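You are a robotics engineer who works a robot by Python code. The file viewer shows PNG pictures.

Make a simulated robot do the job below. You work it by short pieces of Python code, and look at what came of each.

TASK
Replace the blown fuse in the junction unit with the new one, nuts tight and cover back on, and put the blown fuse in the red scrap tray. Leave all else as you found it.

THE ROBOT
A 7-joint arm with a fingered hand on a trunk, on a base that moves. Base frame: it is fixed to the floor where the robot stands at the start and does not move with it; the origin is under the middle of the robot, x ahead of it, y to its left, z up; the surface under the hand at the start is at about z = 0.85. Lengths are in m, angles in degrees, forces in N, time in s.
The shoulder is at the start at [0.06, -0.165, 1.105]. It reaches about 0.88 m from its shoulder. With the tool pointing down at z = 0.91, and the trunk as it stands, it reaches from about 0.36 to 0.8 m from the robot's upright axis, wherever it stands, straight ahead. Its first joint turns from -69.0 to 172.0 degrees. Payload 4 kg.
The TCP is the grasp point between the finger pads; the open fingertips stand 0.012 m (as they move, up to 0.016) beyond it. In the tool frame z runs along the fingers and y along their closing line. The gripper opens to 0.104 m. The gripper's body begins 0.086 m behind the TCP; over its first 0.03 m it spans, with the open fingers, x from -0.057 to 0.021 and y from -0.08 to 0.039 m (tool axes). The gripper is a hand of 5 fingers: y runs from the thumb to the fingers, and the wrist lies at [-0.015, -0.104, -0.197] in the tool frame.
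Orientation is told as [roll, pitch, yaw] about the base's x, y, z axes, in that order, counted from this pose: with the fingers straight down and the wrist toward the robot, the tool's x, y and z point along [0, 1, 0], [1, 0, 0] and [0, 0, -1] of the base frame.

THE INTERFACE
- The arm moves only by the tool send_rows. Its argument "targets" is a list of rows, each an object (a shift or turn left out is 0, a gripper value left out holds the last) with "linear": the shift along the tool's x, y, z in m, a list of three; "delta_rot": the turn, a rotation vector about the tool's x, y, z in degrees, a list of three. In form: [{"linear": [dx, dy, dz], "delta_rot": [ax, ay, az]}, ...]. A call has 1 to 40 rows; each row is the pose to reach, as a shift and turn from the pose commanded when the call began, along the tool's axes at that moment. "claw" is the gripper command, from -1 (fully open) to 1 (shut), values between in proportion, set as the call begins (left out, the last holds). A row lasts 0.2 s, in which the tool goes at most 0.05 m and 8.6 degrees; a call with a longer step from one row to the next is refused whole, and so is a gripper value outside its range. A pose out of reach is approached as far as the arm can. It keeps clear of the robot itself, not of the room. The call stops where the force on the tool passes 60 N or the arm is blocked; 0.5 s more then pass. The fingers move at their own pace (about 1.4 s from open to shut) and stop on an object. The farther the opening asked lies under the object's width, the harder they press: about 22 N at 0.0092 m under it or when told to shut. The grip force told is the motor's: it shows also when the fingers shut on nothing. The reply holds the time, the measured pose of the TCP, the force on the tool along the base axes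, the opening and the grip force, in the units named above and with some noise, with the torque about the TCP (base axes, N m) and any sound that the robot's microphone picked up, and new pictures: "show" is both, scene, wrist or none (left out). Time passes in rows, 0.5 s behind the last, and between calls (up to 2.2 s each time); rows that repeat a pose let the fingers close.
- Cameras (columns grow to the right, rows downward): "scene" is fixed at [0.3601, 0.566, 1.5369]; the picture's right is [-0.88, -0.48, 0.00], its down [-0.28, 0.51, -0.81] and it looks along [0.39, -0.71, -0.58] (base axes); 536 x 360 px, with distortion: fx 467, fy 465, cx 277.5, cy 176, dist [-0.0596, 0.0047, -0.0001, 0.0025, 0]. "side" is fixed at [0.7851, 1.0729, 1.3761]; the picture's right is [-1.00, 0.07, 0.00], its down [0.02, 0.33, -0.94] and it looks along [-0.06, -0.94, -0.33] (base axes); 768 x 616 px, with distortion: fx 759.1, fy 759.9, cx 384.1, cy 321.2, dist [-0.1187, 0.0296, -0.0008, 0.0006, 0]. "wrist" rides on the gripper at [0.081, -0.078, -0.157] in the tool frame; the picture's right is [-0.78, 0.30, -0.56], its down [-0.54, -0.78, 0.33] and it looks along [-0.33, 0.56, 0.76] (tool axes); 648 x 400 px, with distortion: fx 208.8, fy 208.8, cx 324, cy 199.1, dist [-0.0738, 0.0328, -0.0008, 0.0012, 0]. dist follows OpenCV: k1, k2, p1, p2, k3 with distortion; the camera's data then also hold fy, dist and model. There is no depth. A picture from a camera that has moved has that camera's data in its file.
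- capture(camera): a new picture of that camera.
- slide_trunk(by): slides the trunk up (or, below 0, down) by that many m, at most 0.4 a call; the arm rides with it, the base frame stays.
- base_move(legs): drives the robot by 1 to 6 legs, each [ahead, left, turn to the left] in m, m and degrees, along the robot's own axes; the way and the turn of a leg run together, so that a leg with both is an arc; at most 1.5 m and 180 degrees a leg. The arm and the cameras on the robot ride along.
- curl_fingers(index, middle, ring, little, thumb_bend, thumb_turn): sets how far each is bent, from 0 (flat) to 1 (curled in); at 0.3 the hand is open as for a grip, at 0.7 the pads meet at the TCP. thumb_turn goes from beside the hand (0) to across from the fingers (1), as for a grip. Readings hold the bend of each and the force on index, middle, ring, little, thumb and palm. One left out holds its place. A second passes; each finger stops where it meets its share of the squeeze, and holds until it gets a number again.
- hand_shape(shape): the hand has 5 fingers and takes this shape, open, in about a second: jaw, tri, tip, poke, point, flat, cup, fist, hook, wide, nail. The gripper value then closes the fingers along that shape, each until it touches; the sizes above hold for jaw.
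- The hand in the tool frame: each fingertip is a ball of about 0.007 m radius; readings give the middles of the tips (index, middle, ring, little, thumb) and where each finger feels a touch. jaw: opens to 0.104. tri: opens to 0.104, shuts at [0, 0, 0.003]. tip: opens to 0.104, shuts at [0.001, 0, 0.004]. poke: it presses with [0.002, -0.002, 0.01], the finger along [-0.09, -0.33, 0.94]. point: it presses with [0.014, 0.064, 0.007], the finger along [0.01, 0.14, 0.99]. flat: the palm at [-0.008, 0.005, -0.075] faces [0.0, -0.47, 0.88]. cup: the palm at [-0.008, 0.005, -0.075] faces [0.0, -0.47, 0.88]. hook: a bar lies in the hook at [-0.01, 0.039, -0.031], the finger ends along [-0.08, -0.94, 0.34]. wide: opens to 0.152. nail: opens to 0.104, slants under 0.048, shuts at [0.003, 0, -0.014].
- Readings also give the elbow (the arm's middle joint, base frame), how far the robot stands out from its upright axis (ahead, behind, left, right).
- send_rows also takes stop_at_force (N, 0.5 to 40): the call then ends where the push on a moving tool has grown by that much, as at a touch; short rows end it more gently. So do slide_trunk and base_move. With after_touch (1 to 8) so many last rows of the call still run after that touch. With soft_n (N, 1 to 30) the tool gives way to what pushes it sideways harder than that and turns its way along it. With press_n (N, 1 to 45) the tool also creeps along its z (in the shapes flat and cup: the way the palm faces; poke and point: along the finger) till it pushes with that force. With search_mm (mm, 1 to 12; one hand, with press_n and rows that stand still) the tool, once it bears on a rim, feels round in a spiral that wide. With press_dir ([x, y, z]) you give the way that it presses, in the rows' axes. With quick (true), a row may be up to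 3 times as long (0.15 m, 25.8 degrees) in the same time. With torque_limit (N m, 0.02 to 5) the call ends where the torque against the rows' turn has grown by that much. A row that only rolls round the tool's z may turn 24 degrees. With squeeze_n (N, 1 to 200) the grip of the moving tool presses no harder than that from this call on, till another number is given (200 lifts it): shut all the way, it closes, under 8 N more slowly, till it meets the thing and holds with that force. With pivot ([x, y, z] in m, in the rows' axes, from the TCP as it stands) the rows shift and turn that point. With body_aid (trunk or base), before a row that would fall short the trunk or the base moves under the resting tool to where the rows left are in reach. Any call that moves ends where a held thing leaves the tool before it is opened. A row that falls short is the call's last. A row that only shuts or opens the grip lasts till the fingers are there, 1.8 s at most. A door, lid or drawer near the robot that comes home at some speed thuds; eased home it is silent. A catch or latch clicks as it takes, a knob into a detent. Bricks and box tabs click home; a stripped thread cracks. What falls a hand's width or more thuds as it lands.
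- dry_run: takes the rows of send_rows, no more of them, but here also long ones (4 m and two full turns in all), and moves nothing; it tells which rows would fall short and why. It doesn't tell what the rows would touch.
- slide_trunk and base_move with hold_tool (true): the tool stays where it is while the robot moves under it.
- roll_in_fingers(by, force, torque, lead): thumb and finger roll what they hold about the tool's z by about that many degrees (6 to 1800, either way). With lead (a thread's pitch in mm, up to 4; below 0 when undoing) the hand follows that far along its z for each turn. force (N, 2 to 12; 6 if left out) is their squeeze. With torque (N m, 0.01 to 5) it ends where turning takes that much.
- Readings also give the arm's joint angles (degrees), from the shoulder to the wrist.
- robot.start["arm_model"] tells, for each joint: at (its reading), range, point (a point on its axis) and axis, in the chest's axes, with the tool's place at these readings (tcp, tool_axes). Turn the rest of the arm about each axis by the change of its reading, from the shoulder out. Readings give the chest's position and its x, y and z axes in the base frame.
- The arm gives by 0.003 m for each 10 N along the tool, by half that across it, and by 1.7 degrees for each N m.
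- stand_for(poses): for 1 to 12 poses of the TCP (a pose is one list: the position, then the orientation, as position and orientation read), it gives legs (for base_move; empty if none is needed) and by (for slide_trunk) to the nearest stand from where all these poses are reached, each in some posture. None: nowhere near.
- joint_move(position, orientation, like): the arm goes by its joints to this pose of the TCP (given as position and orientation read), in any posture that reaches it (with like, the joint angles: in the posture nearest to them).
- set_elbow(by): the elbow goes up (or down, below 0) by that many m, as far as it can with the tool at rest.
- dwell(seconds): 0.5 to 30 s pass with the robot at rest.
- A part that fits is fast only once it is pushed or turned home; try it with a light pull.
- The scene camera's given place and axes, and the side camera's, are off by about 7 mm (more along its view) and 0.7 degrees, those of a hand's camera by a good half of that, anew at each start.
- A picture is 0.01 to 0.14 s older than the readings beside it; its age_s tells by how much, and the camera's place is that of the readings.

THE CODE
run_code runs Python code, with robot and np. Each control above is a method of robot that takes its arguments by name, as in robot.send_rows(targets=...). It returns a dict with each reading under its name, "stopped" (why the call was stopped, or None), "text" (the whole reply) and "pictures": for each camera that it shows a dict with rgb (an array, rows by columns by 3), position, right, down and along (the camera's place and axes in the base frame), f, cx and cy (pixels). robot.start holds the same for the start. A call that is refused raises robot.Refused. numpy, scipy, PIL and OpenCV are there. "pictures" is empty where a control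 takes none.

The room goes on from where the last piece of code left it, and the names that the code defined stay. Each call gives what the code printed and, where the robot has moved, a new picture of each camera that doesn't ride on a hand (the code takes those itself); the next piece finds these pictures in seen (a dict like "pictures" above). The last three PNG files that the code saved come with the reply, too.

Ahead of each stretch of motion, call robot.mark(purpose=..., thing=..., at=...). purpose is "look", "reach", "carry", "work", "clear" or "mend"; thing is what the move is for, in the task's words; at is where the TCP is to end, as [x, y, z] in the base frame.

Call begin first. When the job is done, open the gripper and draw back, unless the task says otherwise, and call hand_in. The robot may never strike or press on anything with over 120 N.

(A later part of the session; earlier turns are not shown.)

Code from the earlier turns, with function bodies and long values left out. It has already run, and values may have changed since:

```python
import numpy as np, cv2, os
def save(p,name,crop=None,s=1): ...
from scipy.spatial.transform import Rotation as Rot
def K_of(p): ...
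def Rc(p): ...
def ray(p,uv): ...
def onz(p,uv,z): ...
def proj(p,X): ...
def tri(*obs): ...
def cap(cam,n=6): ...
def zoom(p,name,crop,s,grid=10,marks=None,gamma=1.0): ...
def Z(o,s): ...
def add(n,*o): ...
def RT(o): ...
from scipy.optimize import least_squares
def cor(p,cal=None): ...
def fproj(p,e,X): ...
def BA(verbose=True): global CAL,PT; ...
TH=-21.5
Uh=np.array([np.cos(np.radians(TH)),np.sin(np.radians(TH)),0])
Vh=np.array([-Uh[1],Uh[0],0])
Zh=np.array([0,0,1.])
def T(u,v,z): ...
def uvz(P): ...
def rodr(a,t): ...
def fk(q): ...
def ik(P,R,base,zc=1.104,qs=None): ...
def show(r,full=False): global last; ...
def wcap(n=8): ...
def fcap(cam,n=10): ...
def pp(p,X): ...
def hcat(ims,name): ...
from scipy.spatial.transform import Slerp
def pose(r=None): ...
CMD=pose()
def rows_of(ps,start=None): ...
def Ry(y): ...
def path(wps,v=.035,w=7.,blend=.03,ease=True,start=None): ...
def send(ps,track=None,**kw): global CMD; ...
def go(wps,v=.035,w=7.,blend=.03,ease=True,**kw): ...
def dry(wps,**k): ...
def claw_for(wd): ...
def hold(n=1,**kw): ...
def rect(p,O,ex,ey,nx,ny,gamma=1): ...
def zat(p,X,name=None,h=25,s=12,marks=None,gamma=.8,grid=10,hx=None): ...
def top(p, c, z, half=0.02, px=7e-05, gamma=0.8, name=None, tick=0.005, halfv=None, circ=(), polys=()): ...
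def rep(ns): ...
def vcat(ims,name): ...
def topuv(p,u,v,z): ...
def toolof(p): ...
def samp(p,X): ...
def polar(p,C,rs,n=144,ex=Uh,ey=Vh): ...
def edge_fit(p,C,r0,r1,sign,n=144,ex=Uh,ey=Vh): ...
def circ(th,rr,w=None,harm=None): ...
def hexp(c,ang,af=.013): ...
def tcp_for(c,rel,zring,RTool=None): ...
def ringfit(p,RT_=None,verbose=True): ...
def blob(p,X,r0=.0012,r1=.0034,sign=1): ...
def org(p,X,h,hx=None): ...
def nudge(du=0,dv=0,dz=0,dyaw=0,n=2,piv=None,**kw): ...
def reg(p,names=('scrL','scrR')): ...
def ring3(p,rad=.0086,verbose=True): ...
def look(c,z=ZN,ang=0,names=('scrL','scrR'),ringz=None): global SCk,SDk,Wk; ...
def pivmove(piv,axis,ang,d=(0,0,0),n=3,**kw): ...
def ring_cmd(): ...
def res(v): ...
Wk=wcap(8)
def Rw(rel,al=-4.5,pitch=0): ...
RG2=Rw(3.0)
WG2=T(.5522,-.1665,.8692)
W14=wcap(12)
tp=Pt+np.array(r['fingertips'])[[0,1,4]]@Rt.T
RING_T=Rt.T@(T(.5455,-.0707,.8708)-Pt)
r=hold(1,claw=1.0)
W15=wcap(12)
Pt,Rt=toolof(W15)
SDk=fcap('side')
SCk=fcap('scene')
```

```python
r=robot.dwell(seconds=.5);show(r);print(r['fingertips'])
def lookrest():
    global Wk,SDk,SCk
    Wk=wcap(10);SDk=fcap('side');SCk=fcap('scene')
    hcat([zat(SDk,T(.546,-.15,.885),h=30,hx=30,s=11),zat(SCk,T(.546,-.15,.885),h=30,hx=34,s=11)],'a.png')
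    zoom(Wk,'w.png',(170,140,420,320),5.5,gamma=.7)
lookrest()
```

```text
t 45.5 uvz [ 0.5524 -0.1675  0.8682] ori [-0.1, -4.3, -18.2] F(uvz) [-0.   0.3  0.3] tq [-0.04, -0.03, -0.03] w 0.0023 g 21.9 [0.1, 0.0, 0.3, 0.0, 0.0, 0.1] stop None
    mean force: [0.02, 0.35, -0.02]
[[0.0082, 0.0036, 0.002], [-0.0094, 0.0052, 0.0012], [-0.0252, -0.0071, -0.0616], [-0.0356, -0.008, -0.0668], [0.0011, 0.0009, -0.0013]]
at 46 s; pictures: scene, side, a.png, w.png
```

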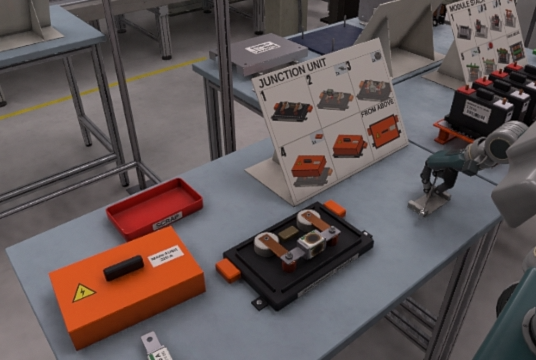

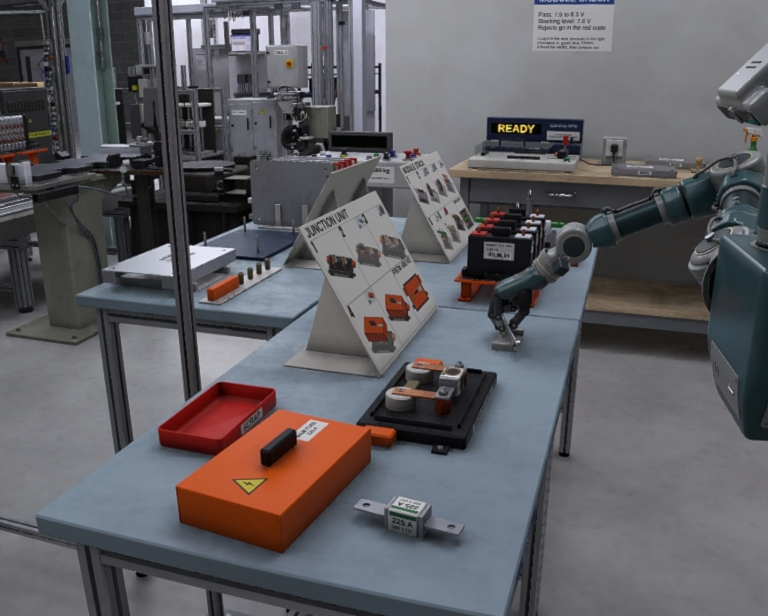

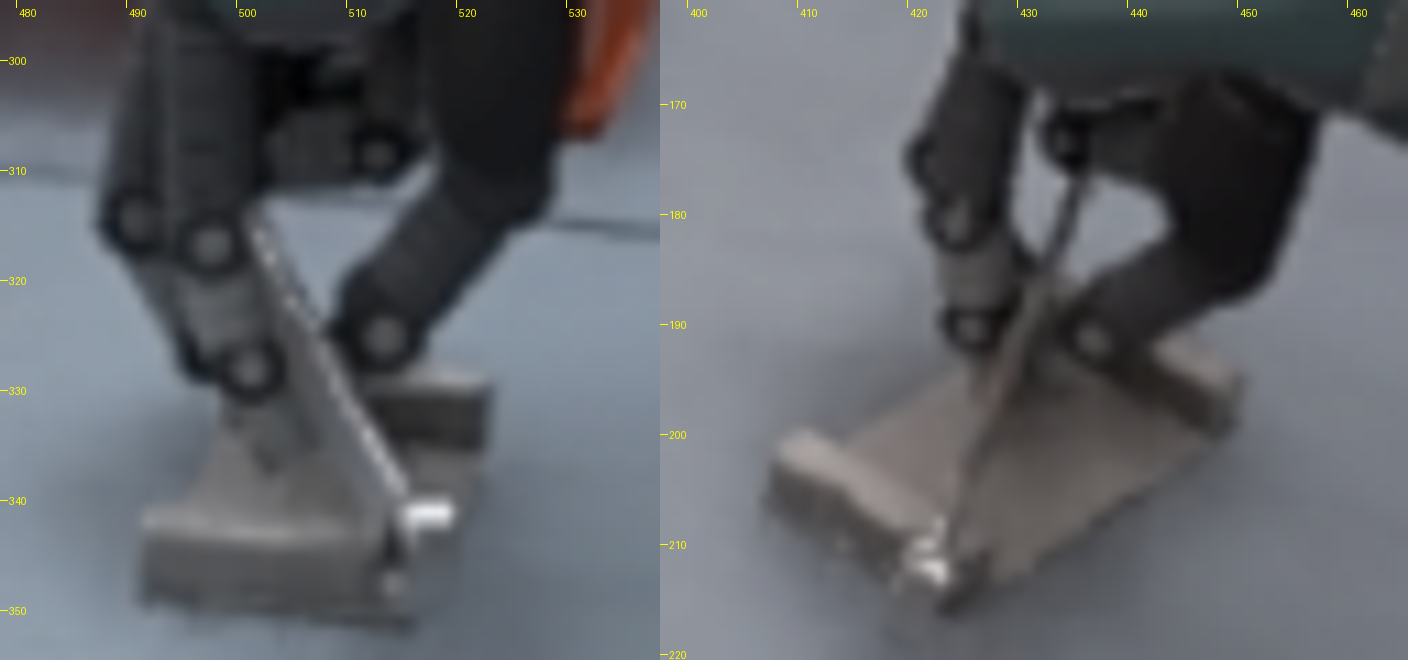

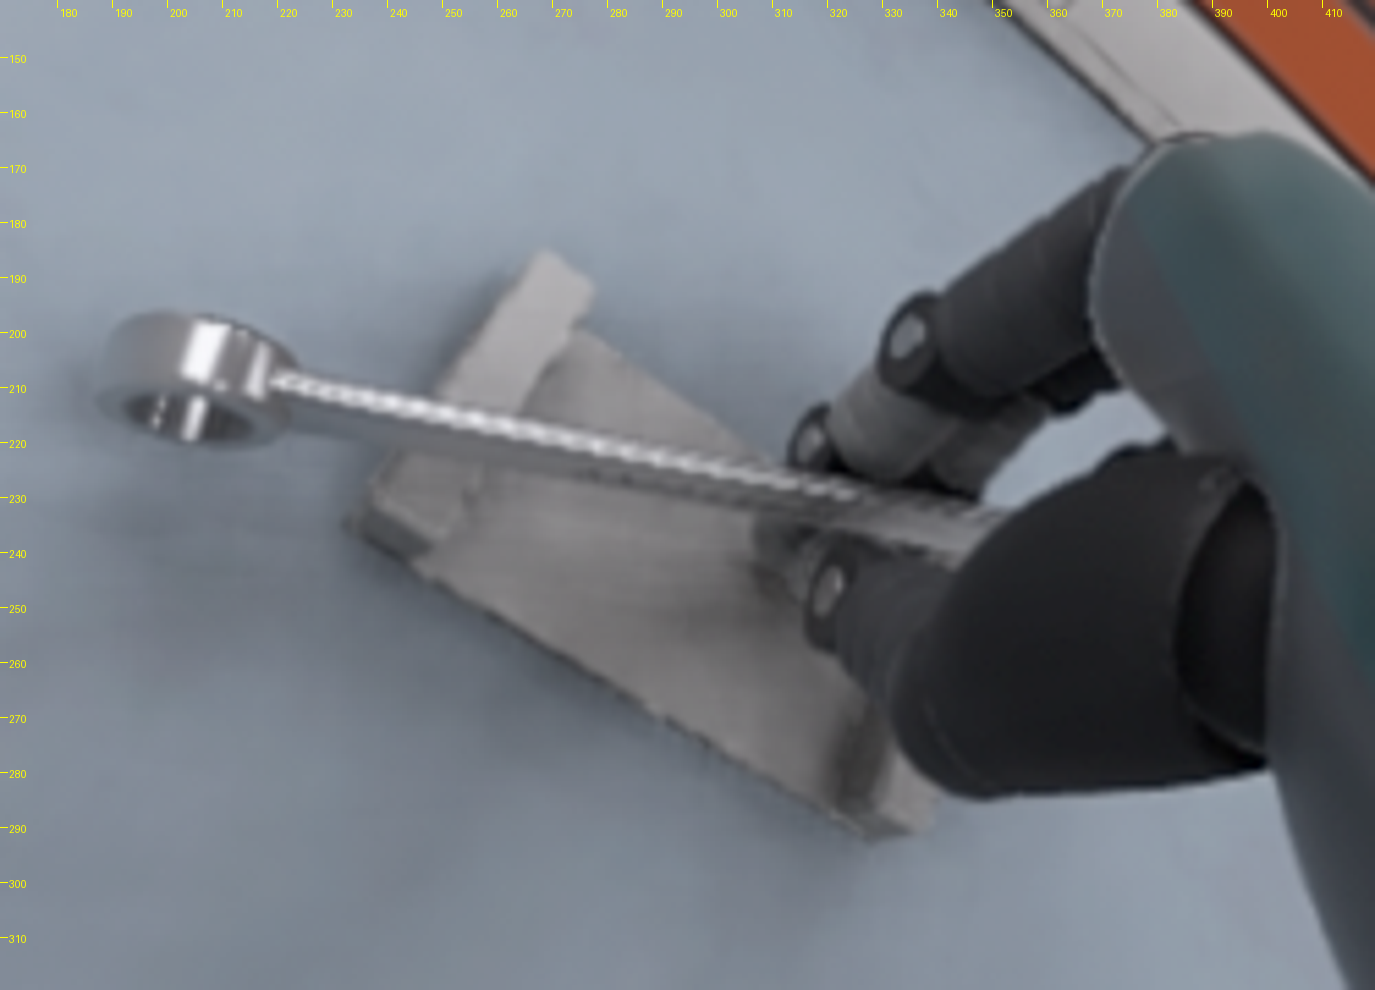

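```python
o1=org(SDk,T(.546,-.15,.885),30,30);o2=org(SCk,T(.546,-.15,.885),30,34);zw=Z((170,140),5.5)
Xr,e=tri((cor(SDk),Z(o1,11)(422,570)),(cor(SCk),Z(o2,11)(922-660,585)),(cor(Wk),zw(187,380)));print('ring centre',uvz(Xr),e)
def plane(p,uv1,uv2):
    o,d1=ray(cor(p),uv1);_,d2=ray(cor(p),uv2);n=np.cross(d1,d2);n/=np.linalg.norm(n);return n,n@o
pl=[plane(Wk,zw(290,380),zw(850,494)),plane(SDk,Z(o1,11)(405,495),Z(o1,11)(255,225)),plane(SCk,Z(o2,11)(955-660,520),Z(o2,11)(1075-660,180))]
A=np.array([p[0] for p in pl]);bb=np.array([p[1] for p in pl])
for v in(-.09,-.105,-.135,-.167,-.192,-.22):
    X=np.linalg.lstsq(np.r_[A,[Vh*10]],np.r_[bb,v*10],rcond=None)[0];print('top edge',uvz(X).round(4),(A@X-bb).round(4))
print(last['bend'])
```

```text
ring centre [ 0.51905921 -0.07647015  0.87225198] [2.8, 2.6, 1.3]
top edge [ 0.5242 -0.09    0.8807] [ 0.0012  0.0007 -0.0017]
top edge [ 0.5306 -0.105   0.882 ] [ 0.0009  0.0005 -0.0013]
top edge [ 0.5433 -0.135   0.8847] [ 0.0004  0.0002 -0.0006]
top edge [ 0.5568 -0.167   0.8875] [-0.0001 -0.0001  0.0001]
top edge [ 0.5674 -0.192   0.8898] [-0.0005 -0.0003  0.0007]
top edge [ 0.5793 -0.22    0.8923] [-0.001  -0.0005  0.0014]
[0.71, 0.71, 0.99, 1.0, 0.72, 1.0]
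at 46 s; pictures: none, as the robot has not moved
```

```python
robot.mark(purpose='mend',thing='wrench back flat on its rest',at=(CMD[0]+T(-.019,0,.004)).round(4).tolist())
r=go([(CMD[0]+T(-.019,0,.004),CMD[1])],v=.005,ease=False)
print(r['fingertips'])
lookrest()
```

```text
t 46.8 uvz [ 0.5326 -0.1665  0.8721] ori [-0.1, -4.3, -18.2] F(uvz) [-0.2  0.6 -0.7] tq [-0.02, 0.03, 0.01] w 0.0002 g 22.0 [5.3, 1.6, 1.0, 0.1, 0.0, 0.1] stop None
    touch: [[0.0073, 0.0052, -0.0123], [-0.0133, 0.0151, -0.0124], [-0.0274, 0.0223, -0.0299], -, -] | joints allow a turn about the tool's z of: [0.0, 0.0]
[[0.0086, 0.0006, 0.0032], [-0.0107, 0.0033, 0.0005], [-0.0251, -0.0043, -0.065], [-0.0369, -0.0061, -0.0701], [0.0001, 0.0035, -0.0009]]
at 47 s; pictures: scene, side, a.png, w.png
```

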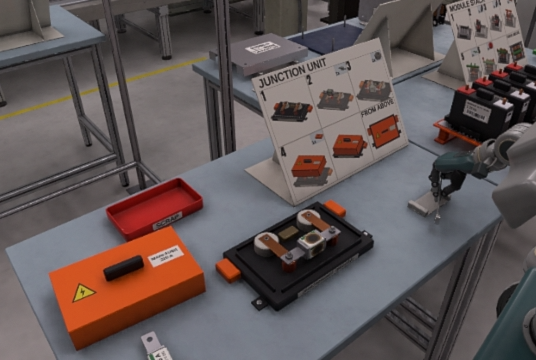

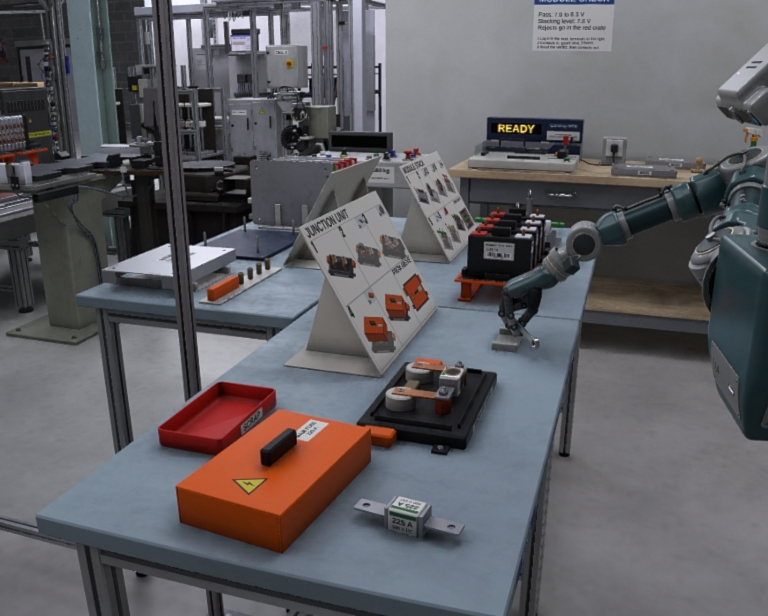

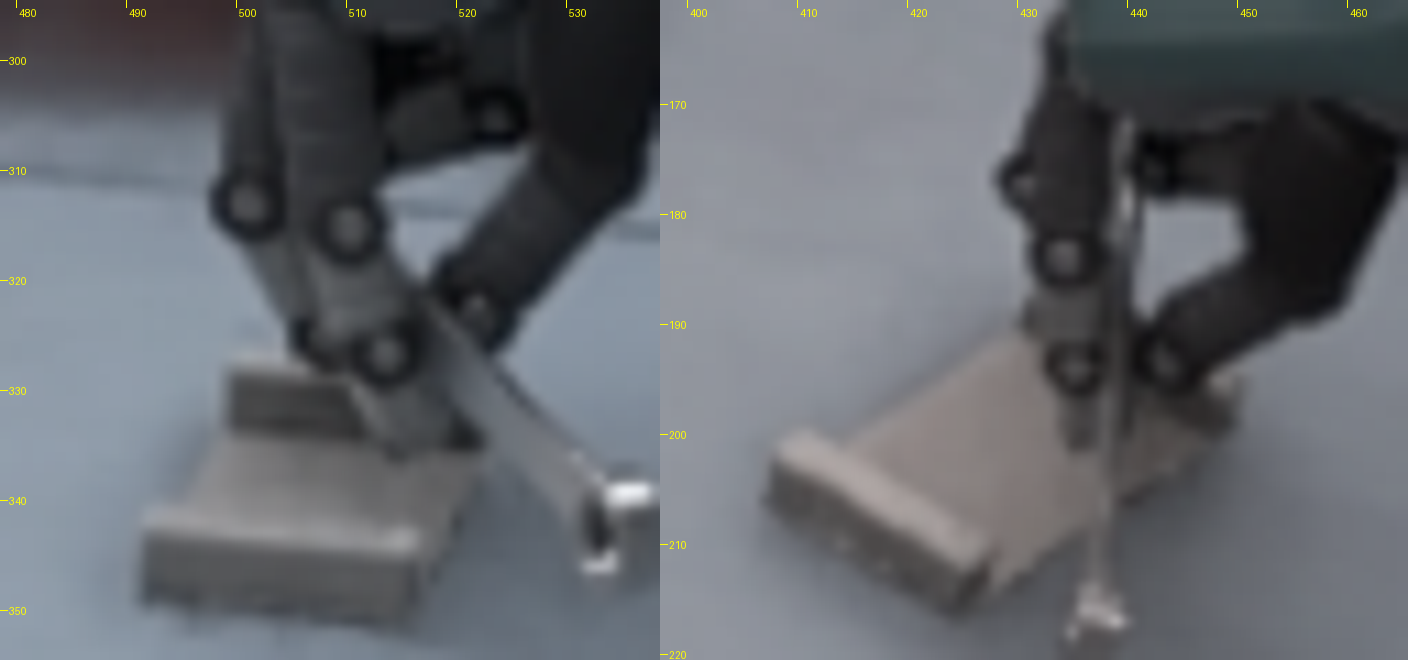

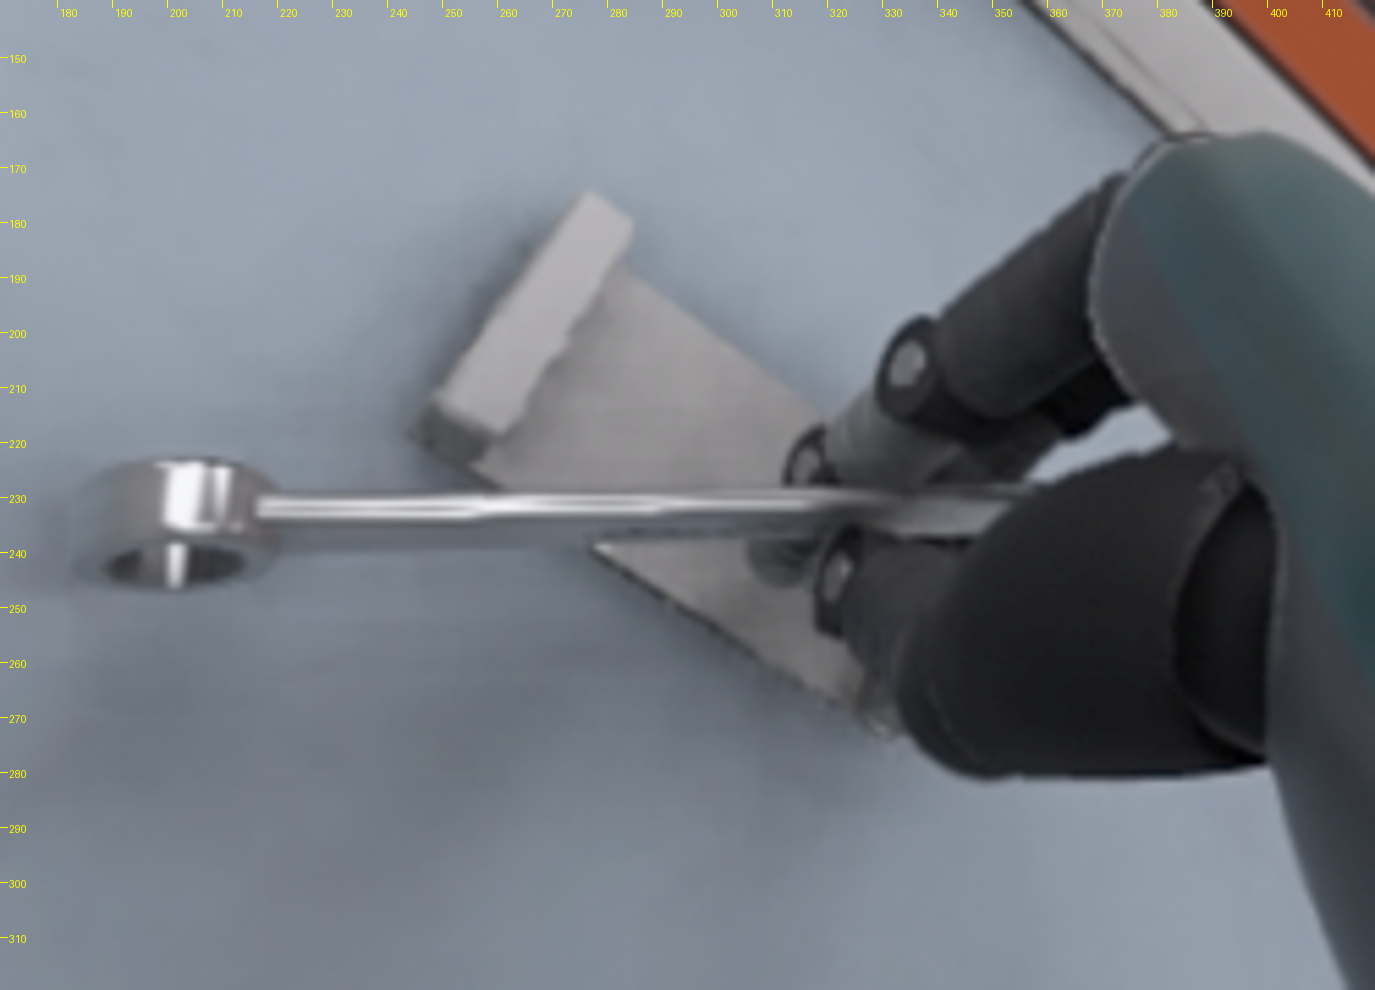

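```python
Pt,Rt=toolof(Wk);print(uvz(Pt))
Xr,e=tri((cor(SDk),Z(o1,11)(617,530)),(cor(SCk),Z(o2,11)(1095-660,635)),(cor(Wk),zw(183,525)));print('ring centre',uvz(Xr),e)
pl=[plane(Wk,zw(270,508),zw(850,497)),plane(SDk,Z(o1,11)(590,470),Z(o1,11)(440,305)),plane(SCk,Z(o2,11)(1104-660,570),Z(o2,11)(1128-660,150))]
A=np.array([p[0] for p in pl]);bb=np.array([p[1] for p in pl]);E=[]
for v in(-.1,-.135,-.167):
    X=np.linalg.lstsq(np.r_[A,[Vh*10]],np.r_[bb,v*10],rcond=None)[0];E.append(X);print('top edge',uvz(X).round(4),(A@X-bb).round(4),(Rt.T@(X-Pt)).round(4))
axw=E[0]-E[2];axw/=np.linalg.norm(axw)
uvs=[zw(*q) for q in[(104,568),(130,553),(175,545),(220,550),(246,562),(220,578),(175,586),(130,582)]]
def res(v):
    C=v[:3];h=np.cross(axw,Zh);h/=np.linalg.norm(h);h=-h if h@Uh>0 else h;up=np.cross(h,axw);up=up if up[2]>0 else -up
    n=h*np.cos(v[3])+up*np.sin(v[3]);out=[]
    for uv in uvs:
        o,d=ray(cor(Wk),uv);F=C+n*.0045;Q=o+d*((F-o)@n)/(d@n);out.append((np.linalg.norm(Q-F)-.0072)/.0005)
    res.n=n;return np.r_[out,(C-Xr)/.002]
s=least_squares(res,np.r_[Xr,-.2]);res(s.x);nw=res.n;print(uvz(s.x[:3]),np.degrees(s.x[3]),uvz(nw),uvz(axw),s.fun.round(1))
midT=Rt.T@(s.x[:3]-Pt);axT=Rt.T@axw;nT=Rt.T@nw;print(midT,axT,nT,'at hand',midT-axT*.095)
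```

```text
[ 0.53303796 -0.16706868  0.87198876]
ring centre [ 0.48540386 -0.08520478  0.87848793] [1.0, 1.2, 0.5]
top edge [ 0.4951 -0.1     0.8856] [ 0.0003  0.0002 -0.0004] [ 0.0692 -0.0328 -0.0162]
top edge [ 0.5179 -0.135   0.8913] [-0.0001 -0.0001  0.0002] [ 0.0329 -0.0117 -0.0203]
top edge [ 0.5388 -0.167   0.8966] [-0.0005 -0.0004  0.0008] [-0.0003  0.0076 -0.0241]
[ 0.48485922 -0.08451193  0.87766555] 3.809424409472839 [-0.84078434 -0.53735425  0.06581875] [-0.54105144  0.82988442 -0.1362174 ] [-0.5 -0.6  0.7 -0.8 -0.3 -0.7  0.7 -0.5 -0.1  0.4 -0.4]
[ 0.08523674 -0.04269705 -0.00898297] [ 0.86018748 -0.50045611  0.0980876 ] [-0.48717975 -0.86325559 -0.13208207] at hand [ 0.00351893  0.00484628 -0.0183013 ]
at 47 s; pictures: none, as the robot has not moved
```

```python
nT=nT-(nT@axT)*axT;nT/=np.linalg.norm(nT);Fw_t=np.c_[axT,np.cross(nT,axT),nT]
lam=np.radians(24);nwt=-Uh*np.cos(lam)+Zh*np.sin(lam);Fw=np.c_[Vh,np.cross(nwt,Vh),nwt]
Rb=Fw@Fw_t.T;Pb=T(.549,-.064,.884)-Rb@midT
tp=Pb+np.array(last['fingertips'])@Rb.T
print(uvz(Pb),Rot.from_matrix(Rb@Ry(0).T).as_euler('xyz',degrees=True));print(np.array([uvz(t) for t in tp]).round(4))
wps=[(CMD[0]+[0,0,.014],CMD[1]),(Pb+[0,0,.014],Rb),(Pb,Rb)]
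dry(wps,v=.012,w=5,blend=.004)
```

```text
[ 0.53813233 -0.15780646  0.86814832] [ -3.62038095  16.91662734 -53.0397968 ]
[[ 0.5421 -0.1504  0.8644]
 [ 0.5353 -0.1686  0.8674]
 [ 0.5402 -0.1836  0.933 ]
 [ 0.5341 -0.1934  0.9391]
 [ 0.5413 -0.1596  0.868 ]]
every row is in reach
fingertips at the last pose, as now bent (base frame): [[0.449, -0.34, 0.863], [0.437, -0.353, 0.866], [0.435, -0.369, 0.932], [0.426, -0.377, 0.938], [0.446, -0.348, 0.867]]
at 47 s; pictures: scene, side
```

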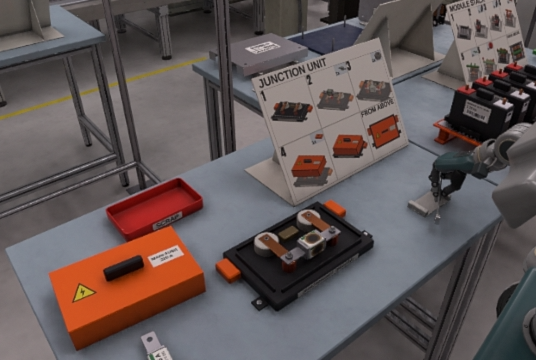

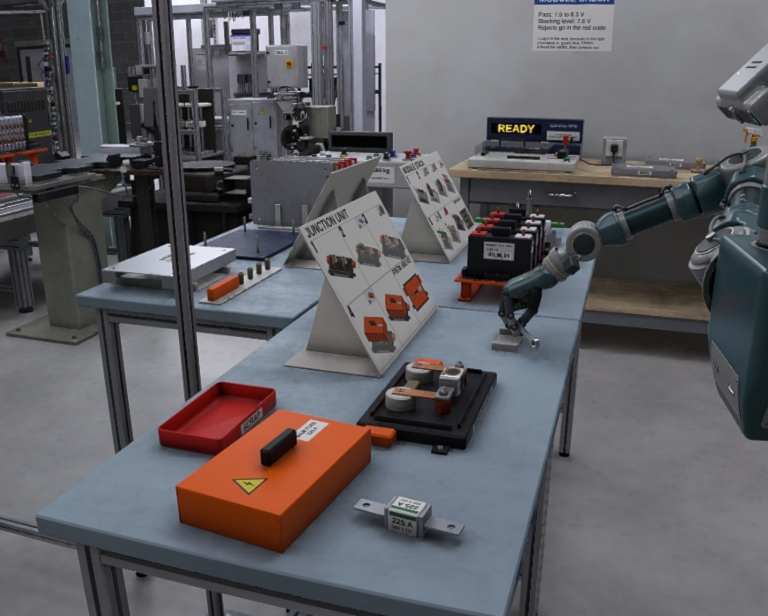

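```python
Pb=Pb+[0,0,-.001]
wps=[(CMD[0]+[0,0,.014],CMD[1]),(Pb+[0,0,.014],Rb),(Pb,Rb)]
robot.mark(purpose='mend',thing='wrench back flat on its rest',at=Pb.round(4).tolist())
r=go(wps,v=.012,w=5,blend=.004)
print(r['fingertips'],r['joint angles'])
lookrest()
```

```text
t 49.7 uvz [ 0.5392 -0.1594  0.8652] ori [-3.4, 16.9, -52.8] F(uvz) [-0.9 -0.4 -0.2] tq [-0.03, 0.0, 0.01] w 0.0002 g 21.7 [5.5, 0.9, 0.7, 0.0, 0.1, 0.1] stop None
    touch: [[0.0071, 0.0048, -0.0182], [-0.0173, 0.0216, -0.0243], [-0.0248, 0.0244, -0.0353], -, -] | joints allow a turn about the tool's z of: [60.0, -130.0]
[[0.0075, 0.0003, 0.0029], [-0.0121, 0.0015, 0.0007], [-0.0251, -0.0043, -0.065], [-0.0369, -0.0061, -0.0701], [-0.001, 0.008, -0.0032]] [34.8, 106.0, -50.5, 106.9, 80.2, -61.0, 50.4]
at 50 s; pictures: scene, side, a.png, w.png
```

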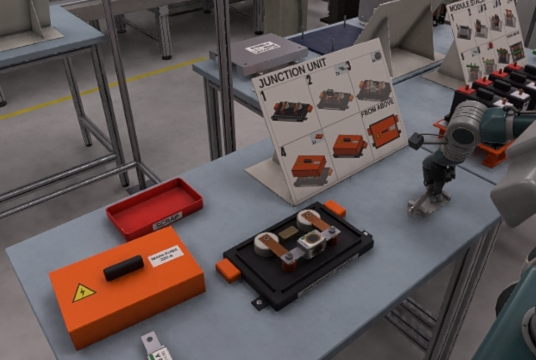

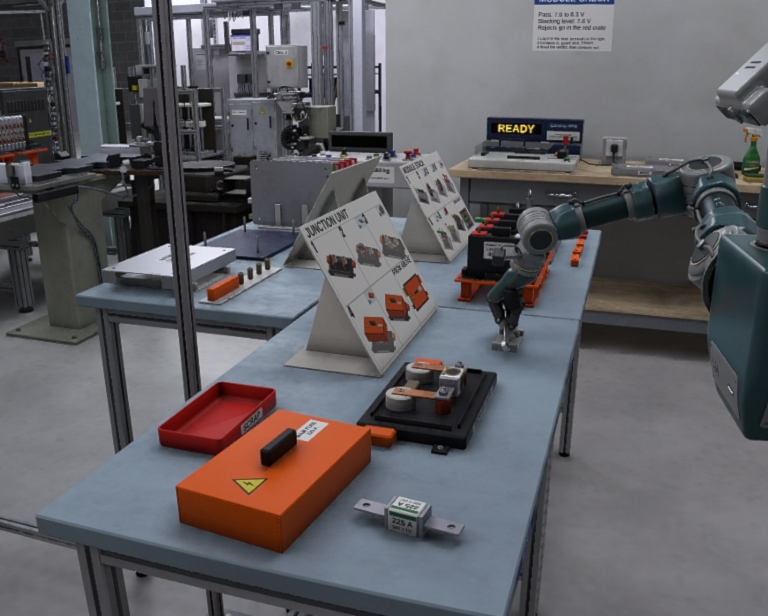

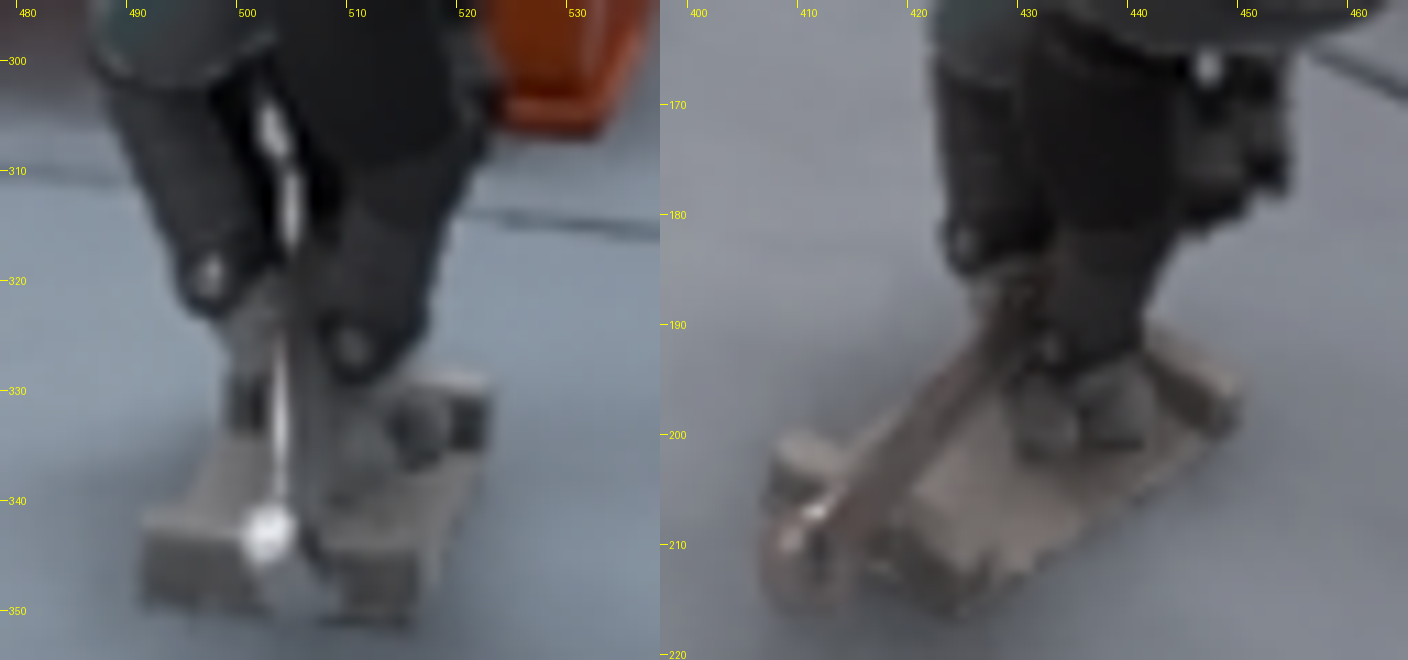

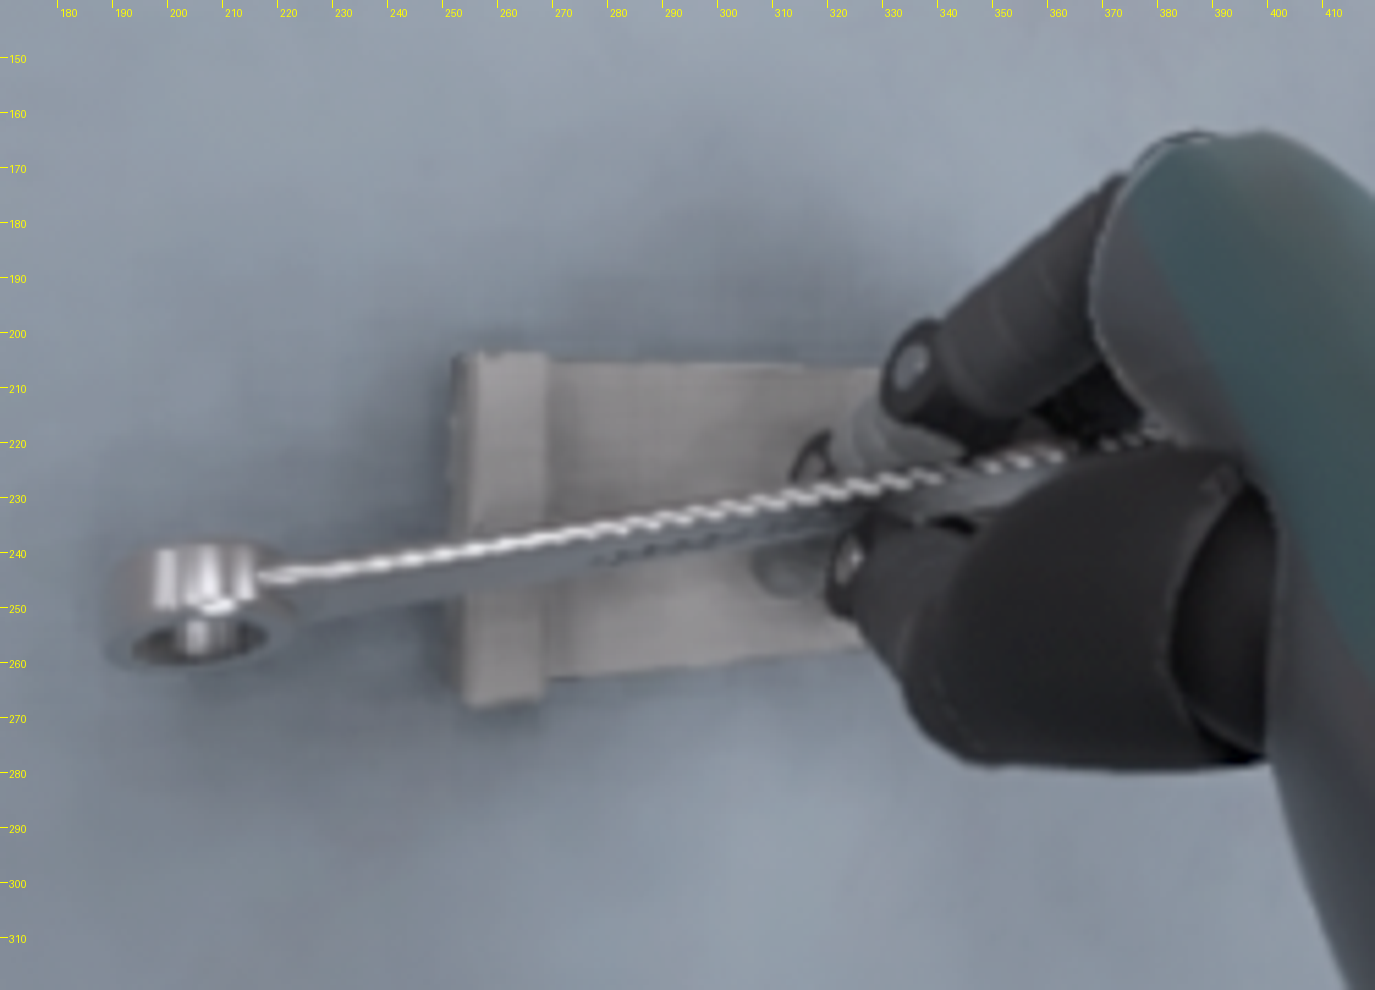

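```python
r=robot.curl_fingers(thumb_bend=.52);show(r);print(r['fingertips'],r['bend'])
lookrest()
```

```text
t 51.0 uvz [ 0.5388 -0.158   0.865 ] ori [-3.4, 16.9, -52.8] F(uvz) [ 0.5 -0.7 -0.3] tq [0.01, 0.01, -0.01] w 0.0002 g 1.3 [0.2, 1.8, 1.3, 0.0, 0.0, 0.0] stop None
    mean force: [0.06, 0.08, -0.65] | touch: [-, [-0.0144, 0.0165, -0.0235], [-0.0229, 0.0232, -0.0345], -, -]
[[0.0069, -0.0079, -0.0005], [-0.0098, -0.0053, -0.0024], [-0.0251, -0.0045, -0.0662], [-0.0369, -0.0061, -0.0701], [0.0007, -0.0045, -0.0036]] [0.74, 0.75, 1.0, 1.0, 0.63, 1.0]
at 51 s; pictures: scene, side, a.png, w.png
```

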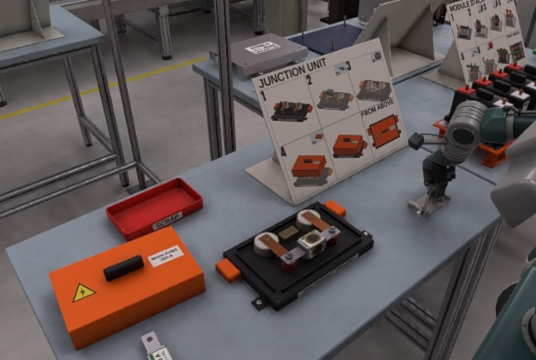

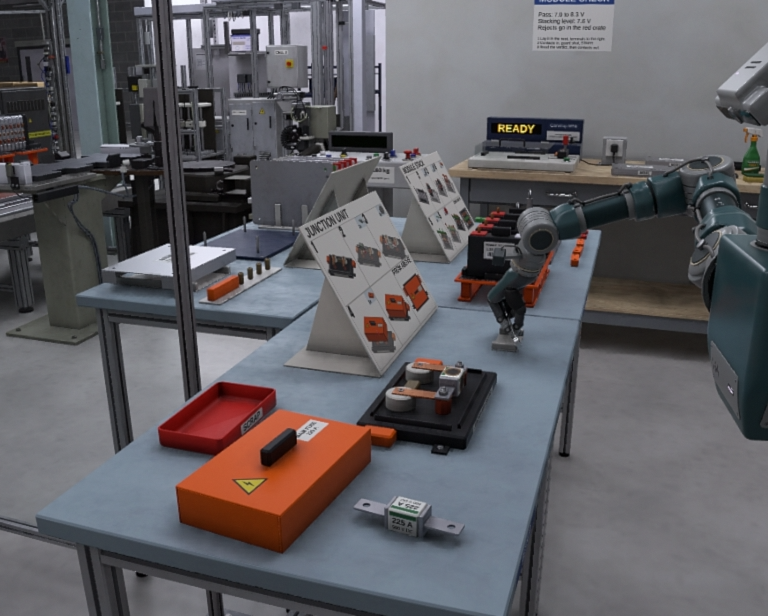

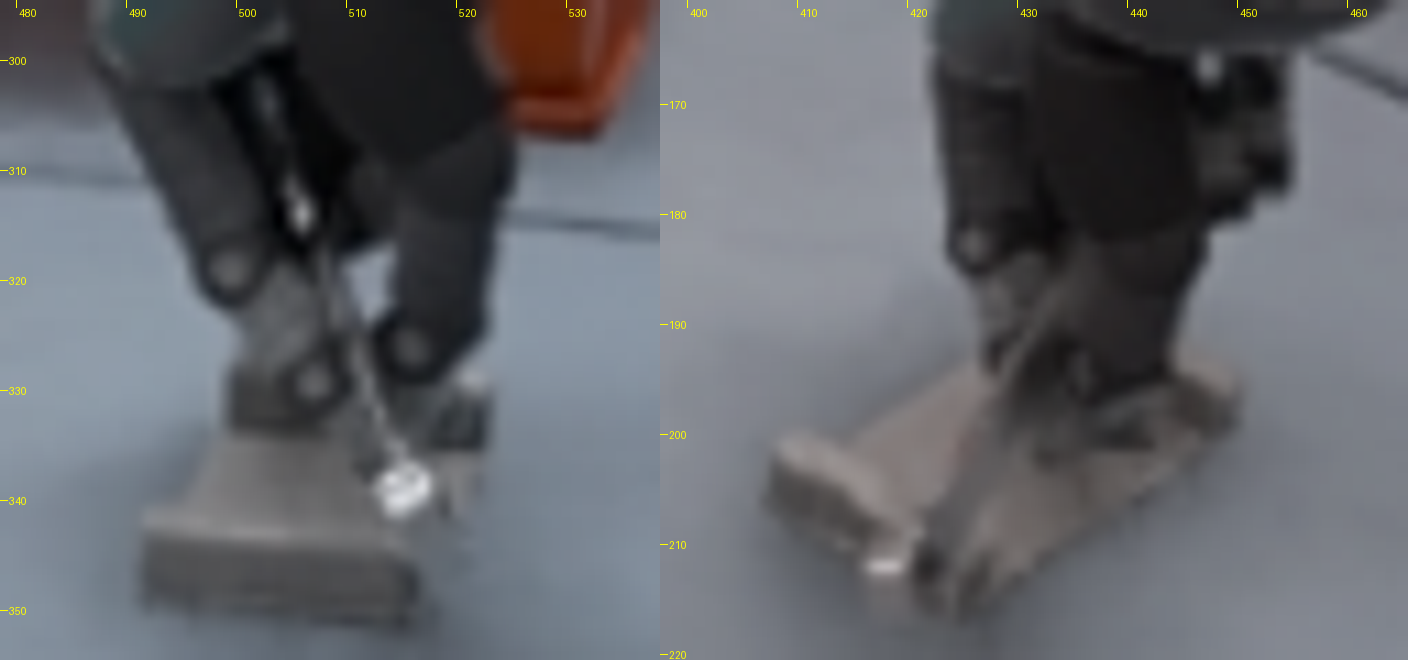

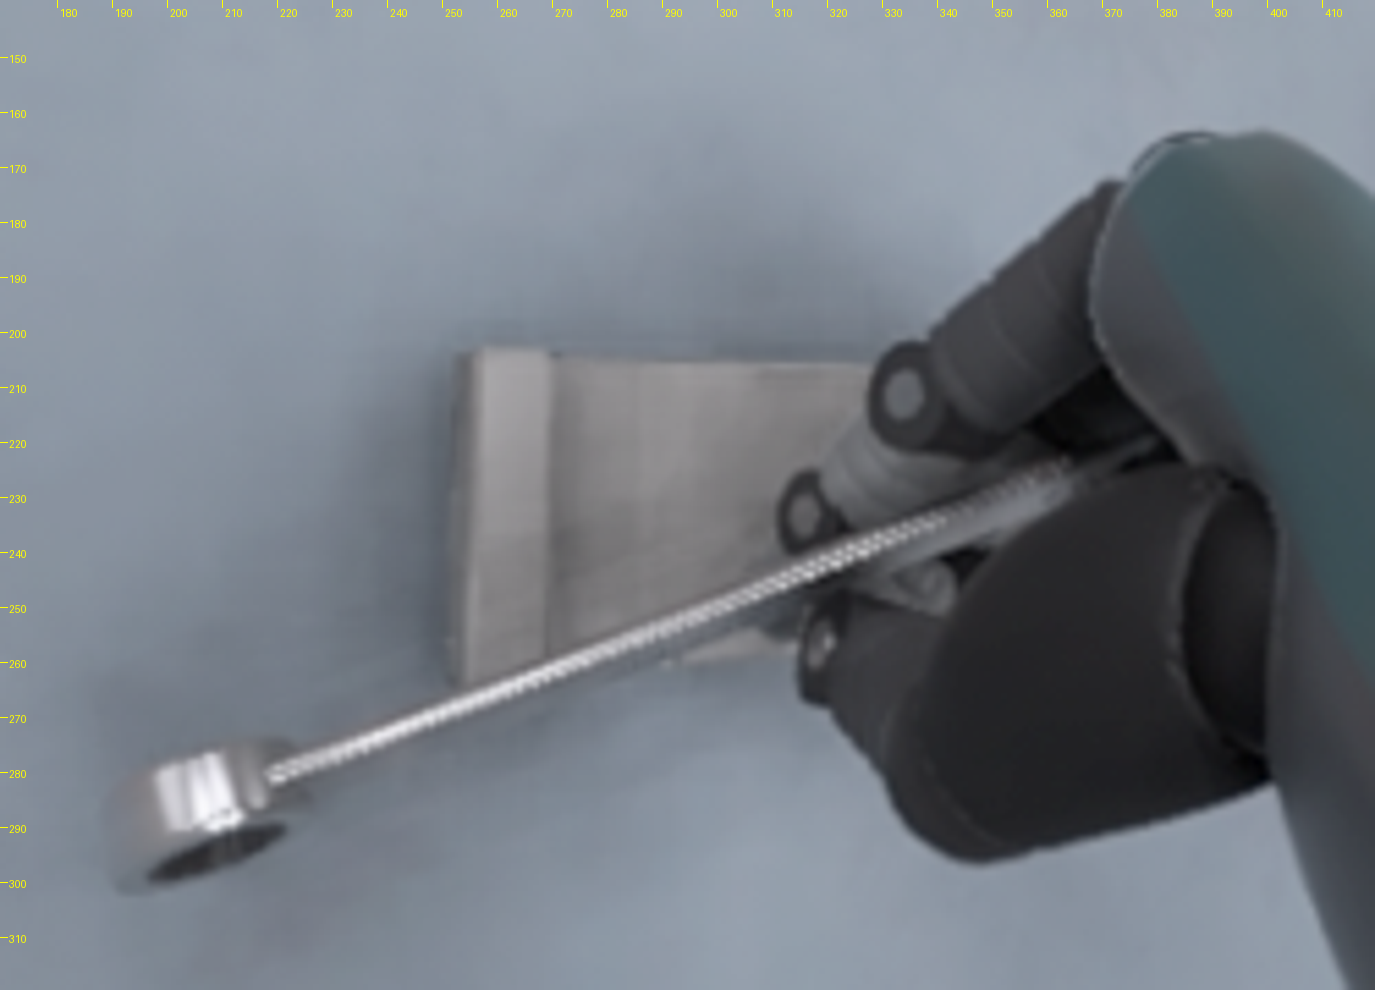

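```python
Pt,Rt=toolof(Wk);print(uvz(Pt),uvz(cor(Wk)['position']))
Xr,e=tri((cor(SDk),Z(o1,11)(425,545)),(cor(SCk),Z(o2,11)(905-660,585)),(cor(Wk),zw(200,820)));print('ring centre',uvz(Xr),e)
pl=[plane(Wk,zw(280,773),zw(900,533)),plane(SDk,Z(o1,11)(395,450),Z(o1,11)(320,265)),plane(SCk,Z(o2,11)(925-660,505),Z(o2,11)(1050-660,295))]
A=np.array([p[0] for p in pl]);bb=np.array([p[1] for p in pl]);E=[]
for v in(-.09,-.105,-.135,-.16,-.192):
    X=np.linalg.lstsq(np.r_[A,[Vh*10]],np.r_[bb,v*10],rcond=None)[0];E.append(X);print('top edge',uvz(X).round(4),(A@X-bb).round(4),(Rt.T@(X-Pt)).round(4))
axw=E[0]-E[3];axw/=np.linalg.norm(axw)
uvs=[zw(*q) for q in[(148,880),(170,858),(212,838),(255,825),(286,827),(262,850),(220,870),(180,882)]]
s=least_squares(res,np.r_[Xr,.2]);res(s.x);nw=res.n;print(uvz(s.x[:3]),np.degrees(s.x[3]),uvz(nw),uvz(axw),s.fun.round(1))
print(np.array([uvz(Pt+Rt@t) for t in last['fingertips']]).round(4))
```

```text
[ 0.53994222 -0.1587158   0.86631764] [ 0.56300818 -0.06840889  1.03027566]
ring centre [ 0.51704503 -0.06823166  0.87889287] [1.6, 1.7, 0.5]
top edge [ 0.5276 -0.09    0.8897] [ 0.0004 -0.0003 -0.0001] [ 0.0517 -0.051  -0.0121]
top edge [ 0.5322 -0.105   0.8904] [ 0.0003 -0.0002 -0.0001] [ 0.0411 -0.0399 -0.0155]
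top edge [ 0.5416 -0.135   0.8917] [ 0.0001 -0.0001 -0.    ] [ 0.0199 -0.0177 -0.0224]
top edge [ 0.5494 -0.16    0.8928] [-0.0001  0.0001  0.    ] [ 0.0022  0.0008 -0.0281]
top edge [ 0.5594 -0.192   0.8943] [-0.0003  0.0003  0.0001] [-0.0205  0.0244 -0.0354]
[ 0.51707769 -0.06868185  0.87936512] 2.798166139713967 [-0.95392354 -0.2960593   0.04877272] [-0.29814146  0.95355418 -0.04296608] [ 0.3  1.5 -0.2 -1.5  0.7  1.3 -0.2 -1.4 -0.1 -0.2  0.2]
[[ 0.5371 -0.1489  0.8687]
 [ 0.5313 -0.1648  0.8707]
 [ 0.542  -0.1847  0.9323]
 [ 0.5358 -0.1944  0.9372]
 [ 0.5376 -0.1562  0.871 ]]
at 51 s; pictures: none, as the robot has not moved
```

```python
Q=rodr(Vh,np.radians(19))@rodr(Zh,np.radians(-16))
gp=T(.549,-.16,.8858);tgt=T(.546,-.157,.8785)
off=CMD[0]-Pt;print(uvz(off))
Pn=tgt+Q@(Pt-gp);Rn=Q@Rt
print(uvz(Pn),Rot.from_matrix(Rn@Ry(0).T).as_euler('xyz',degrees=True));print(np.array([uvz(Pn+Rn@t) for t in last['fingertips']]).round(4),uvz(Rn[:,1]),uvz(tgt+Q@(s.x[:3]-gp)))
mid=Slerp([0,1],Rot.from_matrix([CMD[1],Rn]))(.7).as_matrix()
wps=[((CMD[0]+Pn)/2+[0,0,.006],mid),(Pn,Rn)]
dry(wps,v=.012,w=5,blend=.003)
```

```text
[-0.0018099   0.00090934  0.00083068]
[ 0.53175932 -0.15326889  0.86279851] [-19.2525839   29.00751084 -74.96015963]
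[[ 0.5325 -0.143   0.8651]
 [ 0.5238 -0.1567  0.8702]
 [ 0.5483 -0.1788  0.9269]
 [ 0.5418 -0.1865  0.9343]
 [ 0.5318 -0.1502  0.8678]] [ 0.52069464 -0.70265607 -0.48492427] [ 0.53869047 -0.06042038  0.87421121]
every row is in reach
fingertips at the last pose, as now bent (base frame): [[0.443, -0.329, 0.864], [0.43, -0.338, 0.87], [0.445, -0.368, 0.926], [0.436, -0.373, 0.933], [0.439, -0.336, 0.866]]
at 51 s; pictures: scene, side
```

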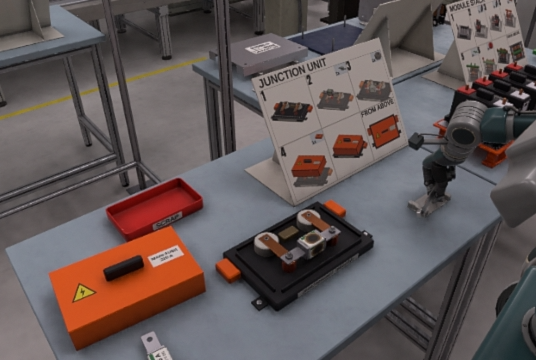

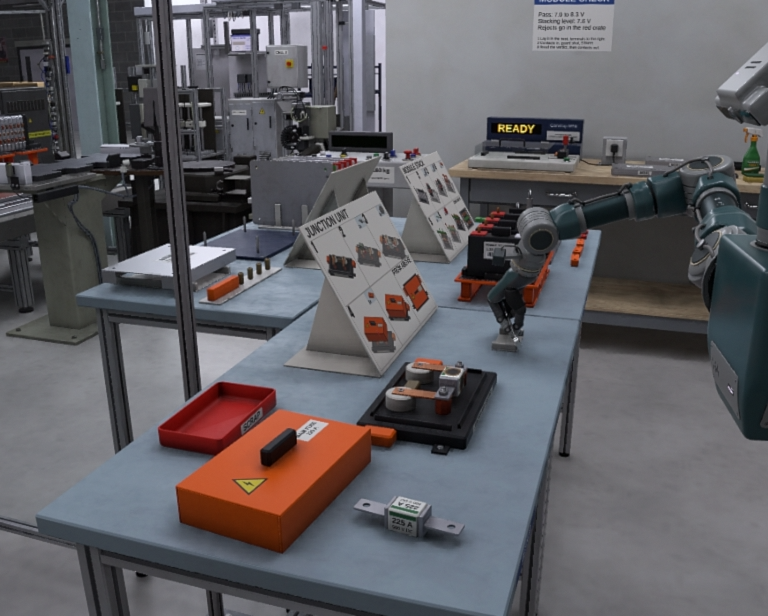

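```python
r=pivmove(CMD[0]+T(.01,0,.02),Zh,-4,d=(.004,.002,0),n=3)
r=robot.curl_fingers(index=.68,middle=.68,thumb_bend=.58);show(r);print(r['fingertips'],r['bend'])
lookrest()
```

```text
t 52.8 uvz [ 0.542  -0.1555  0.865 ] ori [-3.5, 17.1, -56.9] F(uvz) [ 0.5  0.6 -0.1] tq [-0.04, -0.04, 0.02] w 0.0002 g 1.7 [0.5, 1.5, 1.2, 0.0, 0.0, 0.0] stop None
    touch: [[0.0052, -0.0029, -0.0179], [-0.0158, 0.0259, -0.0389], [-0.0245, 0.0231, -0.0335], -, -] | joints allow a turn about the tool's z of: [60.0, -130.0]
t 54.0 uvz [ 0.5416 -0.1561  0.8679] ori [-3.4, 16.9, -56.9] F(uvz) [ 0.  -0.1  6.5] tq [-0.02, -0.02, 0.02] w 0.0194 g 3.7 [2.6, 4.3, 0.0, 0.0, 0.1, 0.0] stop None
    mean force: [-0.63, 0.32, 2.09] | touch: [[0.0075, 0.0113, 0.0136], [-0.0062, 0.009, 0.0129], -, -, -]
[[0.0098, 0.0074, 0.0058], [-0.0091, 0.0115, 0.0056], [-0.024, -0.004, -0.0655], [-0.0369, -0.0061, -0.0701], [-0.0035, -0.0244, 0.0018]] [0.65, 0.65, 1.0, 1.0, 0.58, 1.0]
at 54 s; pictures: scene, side, a.png, w.png
```

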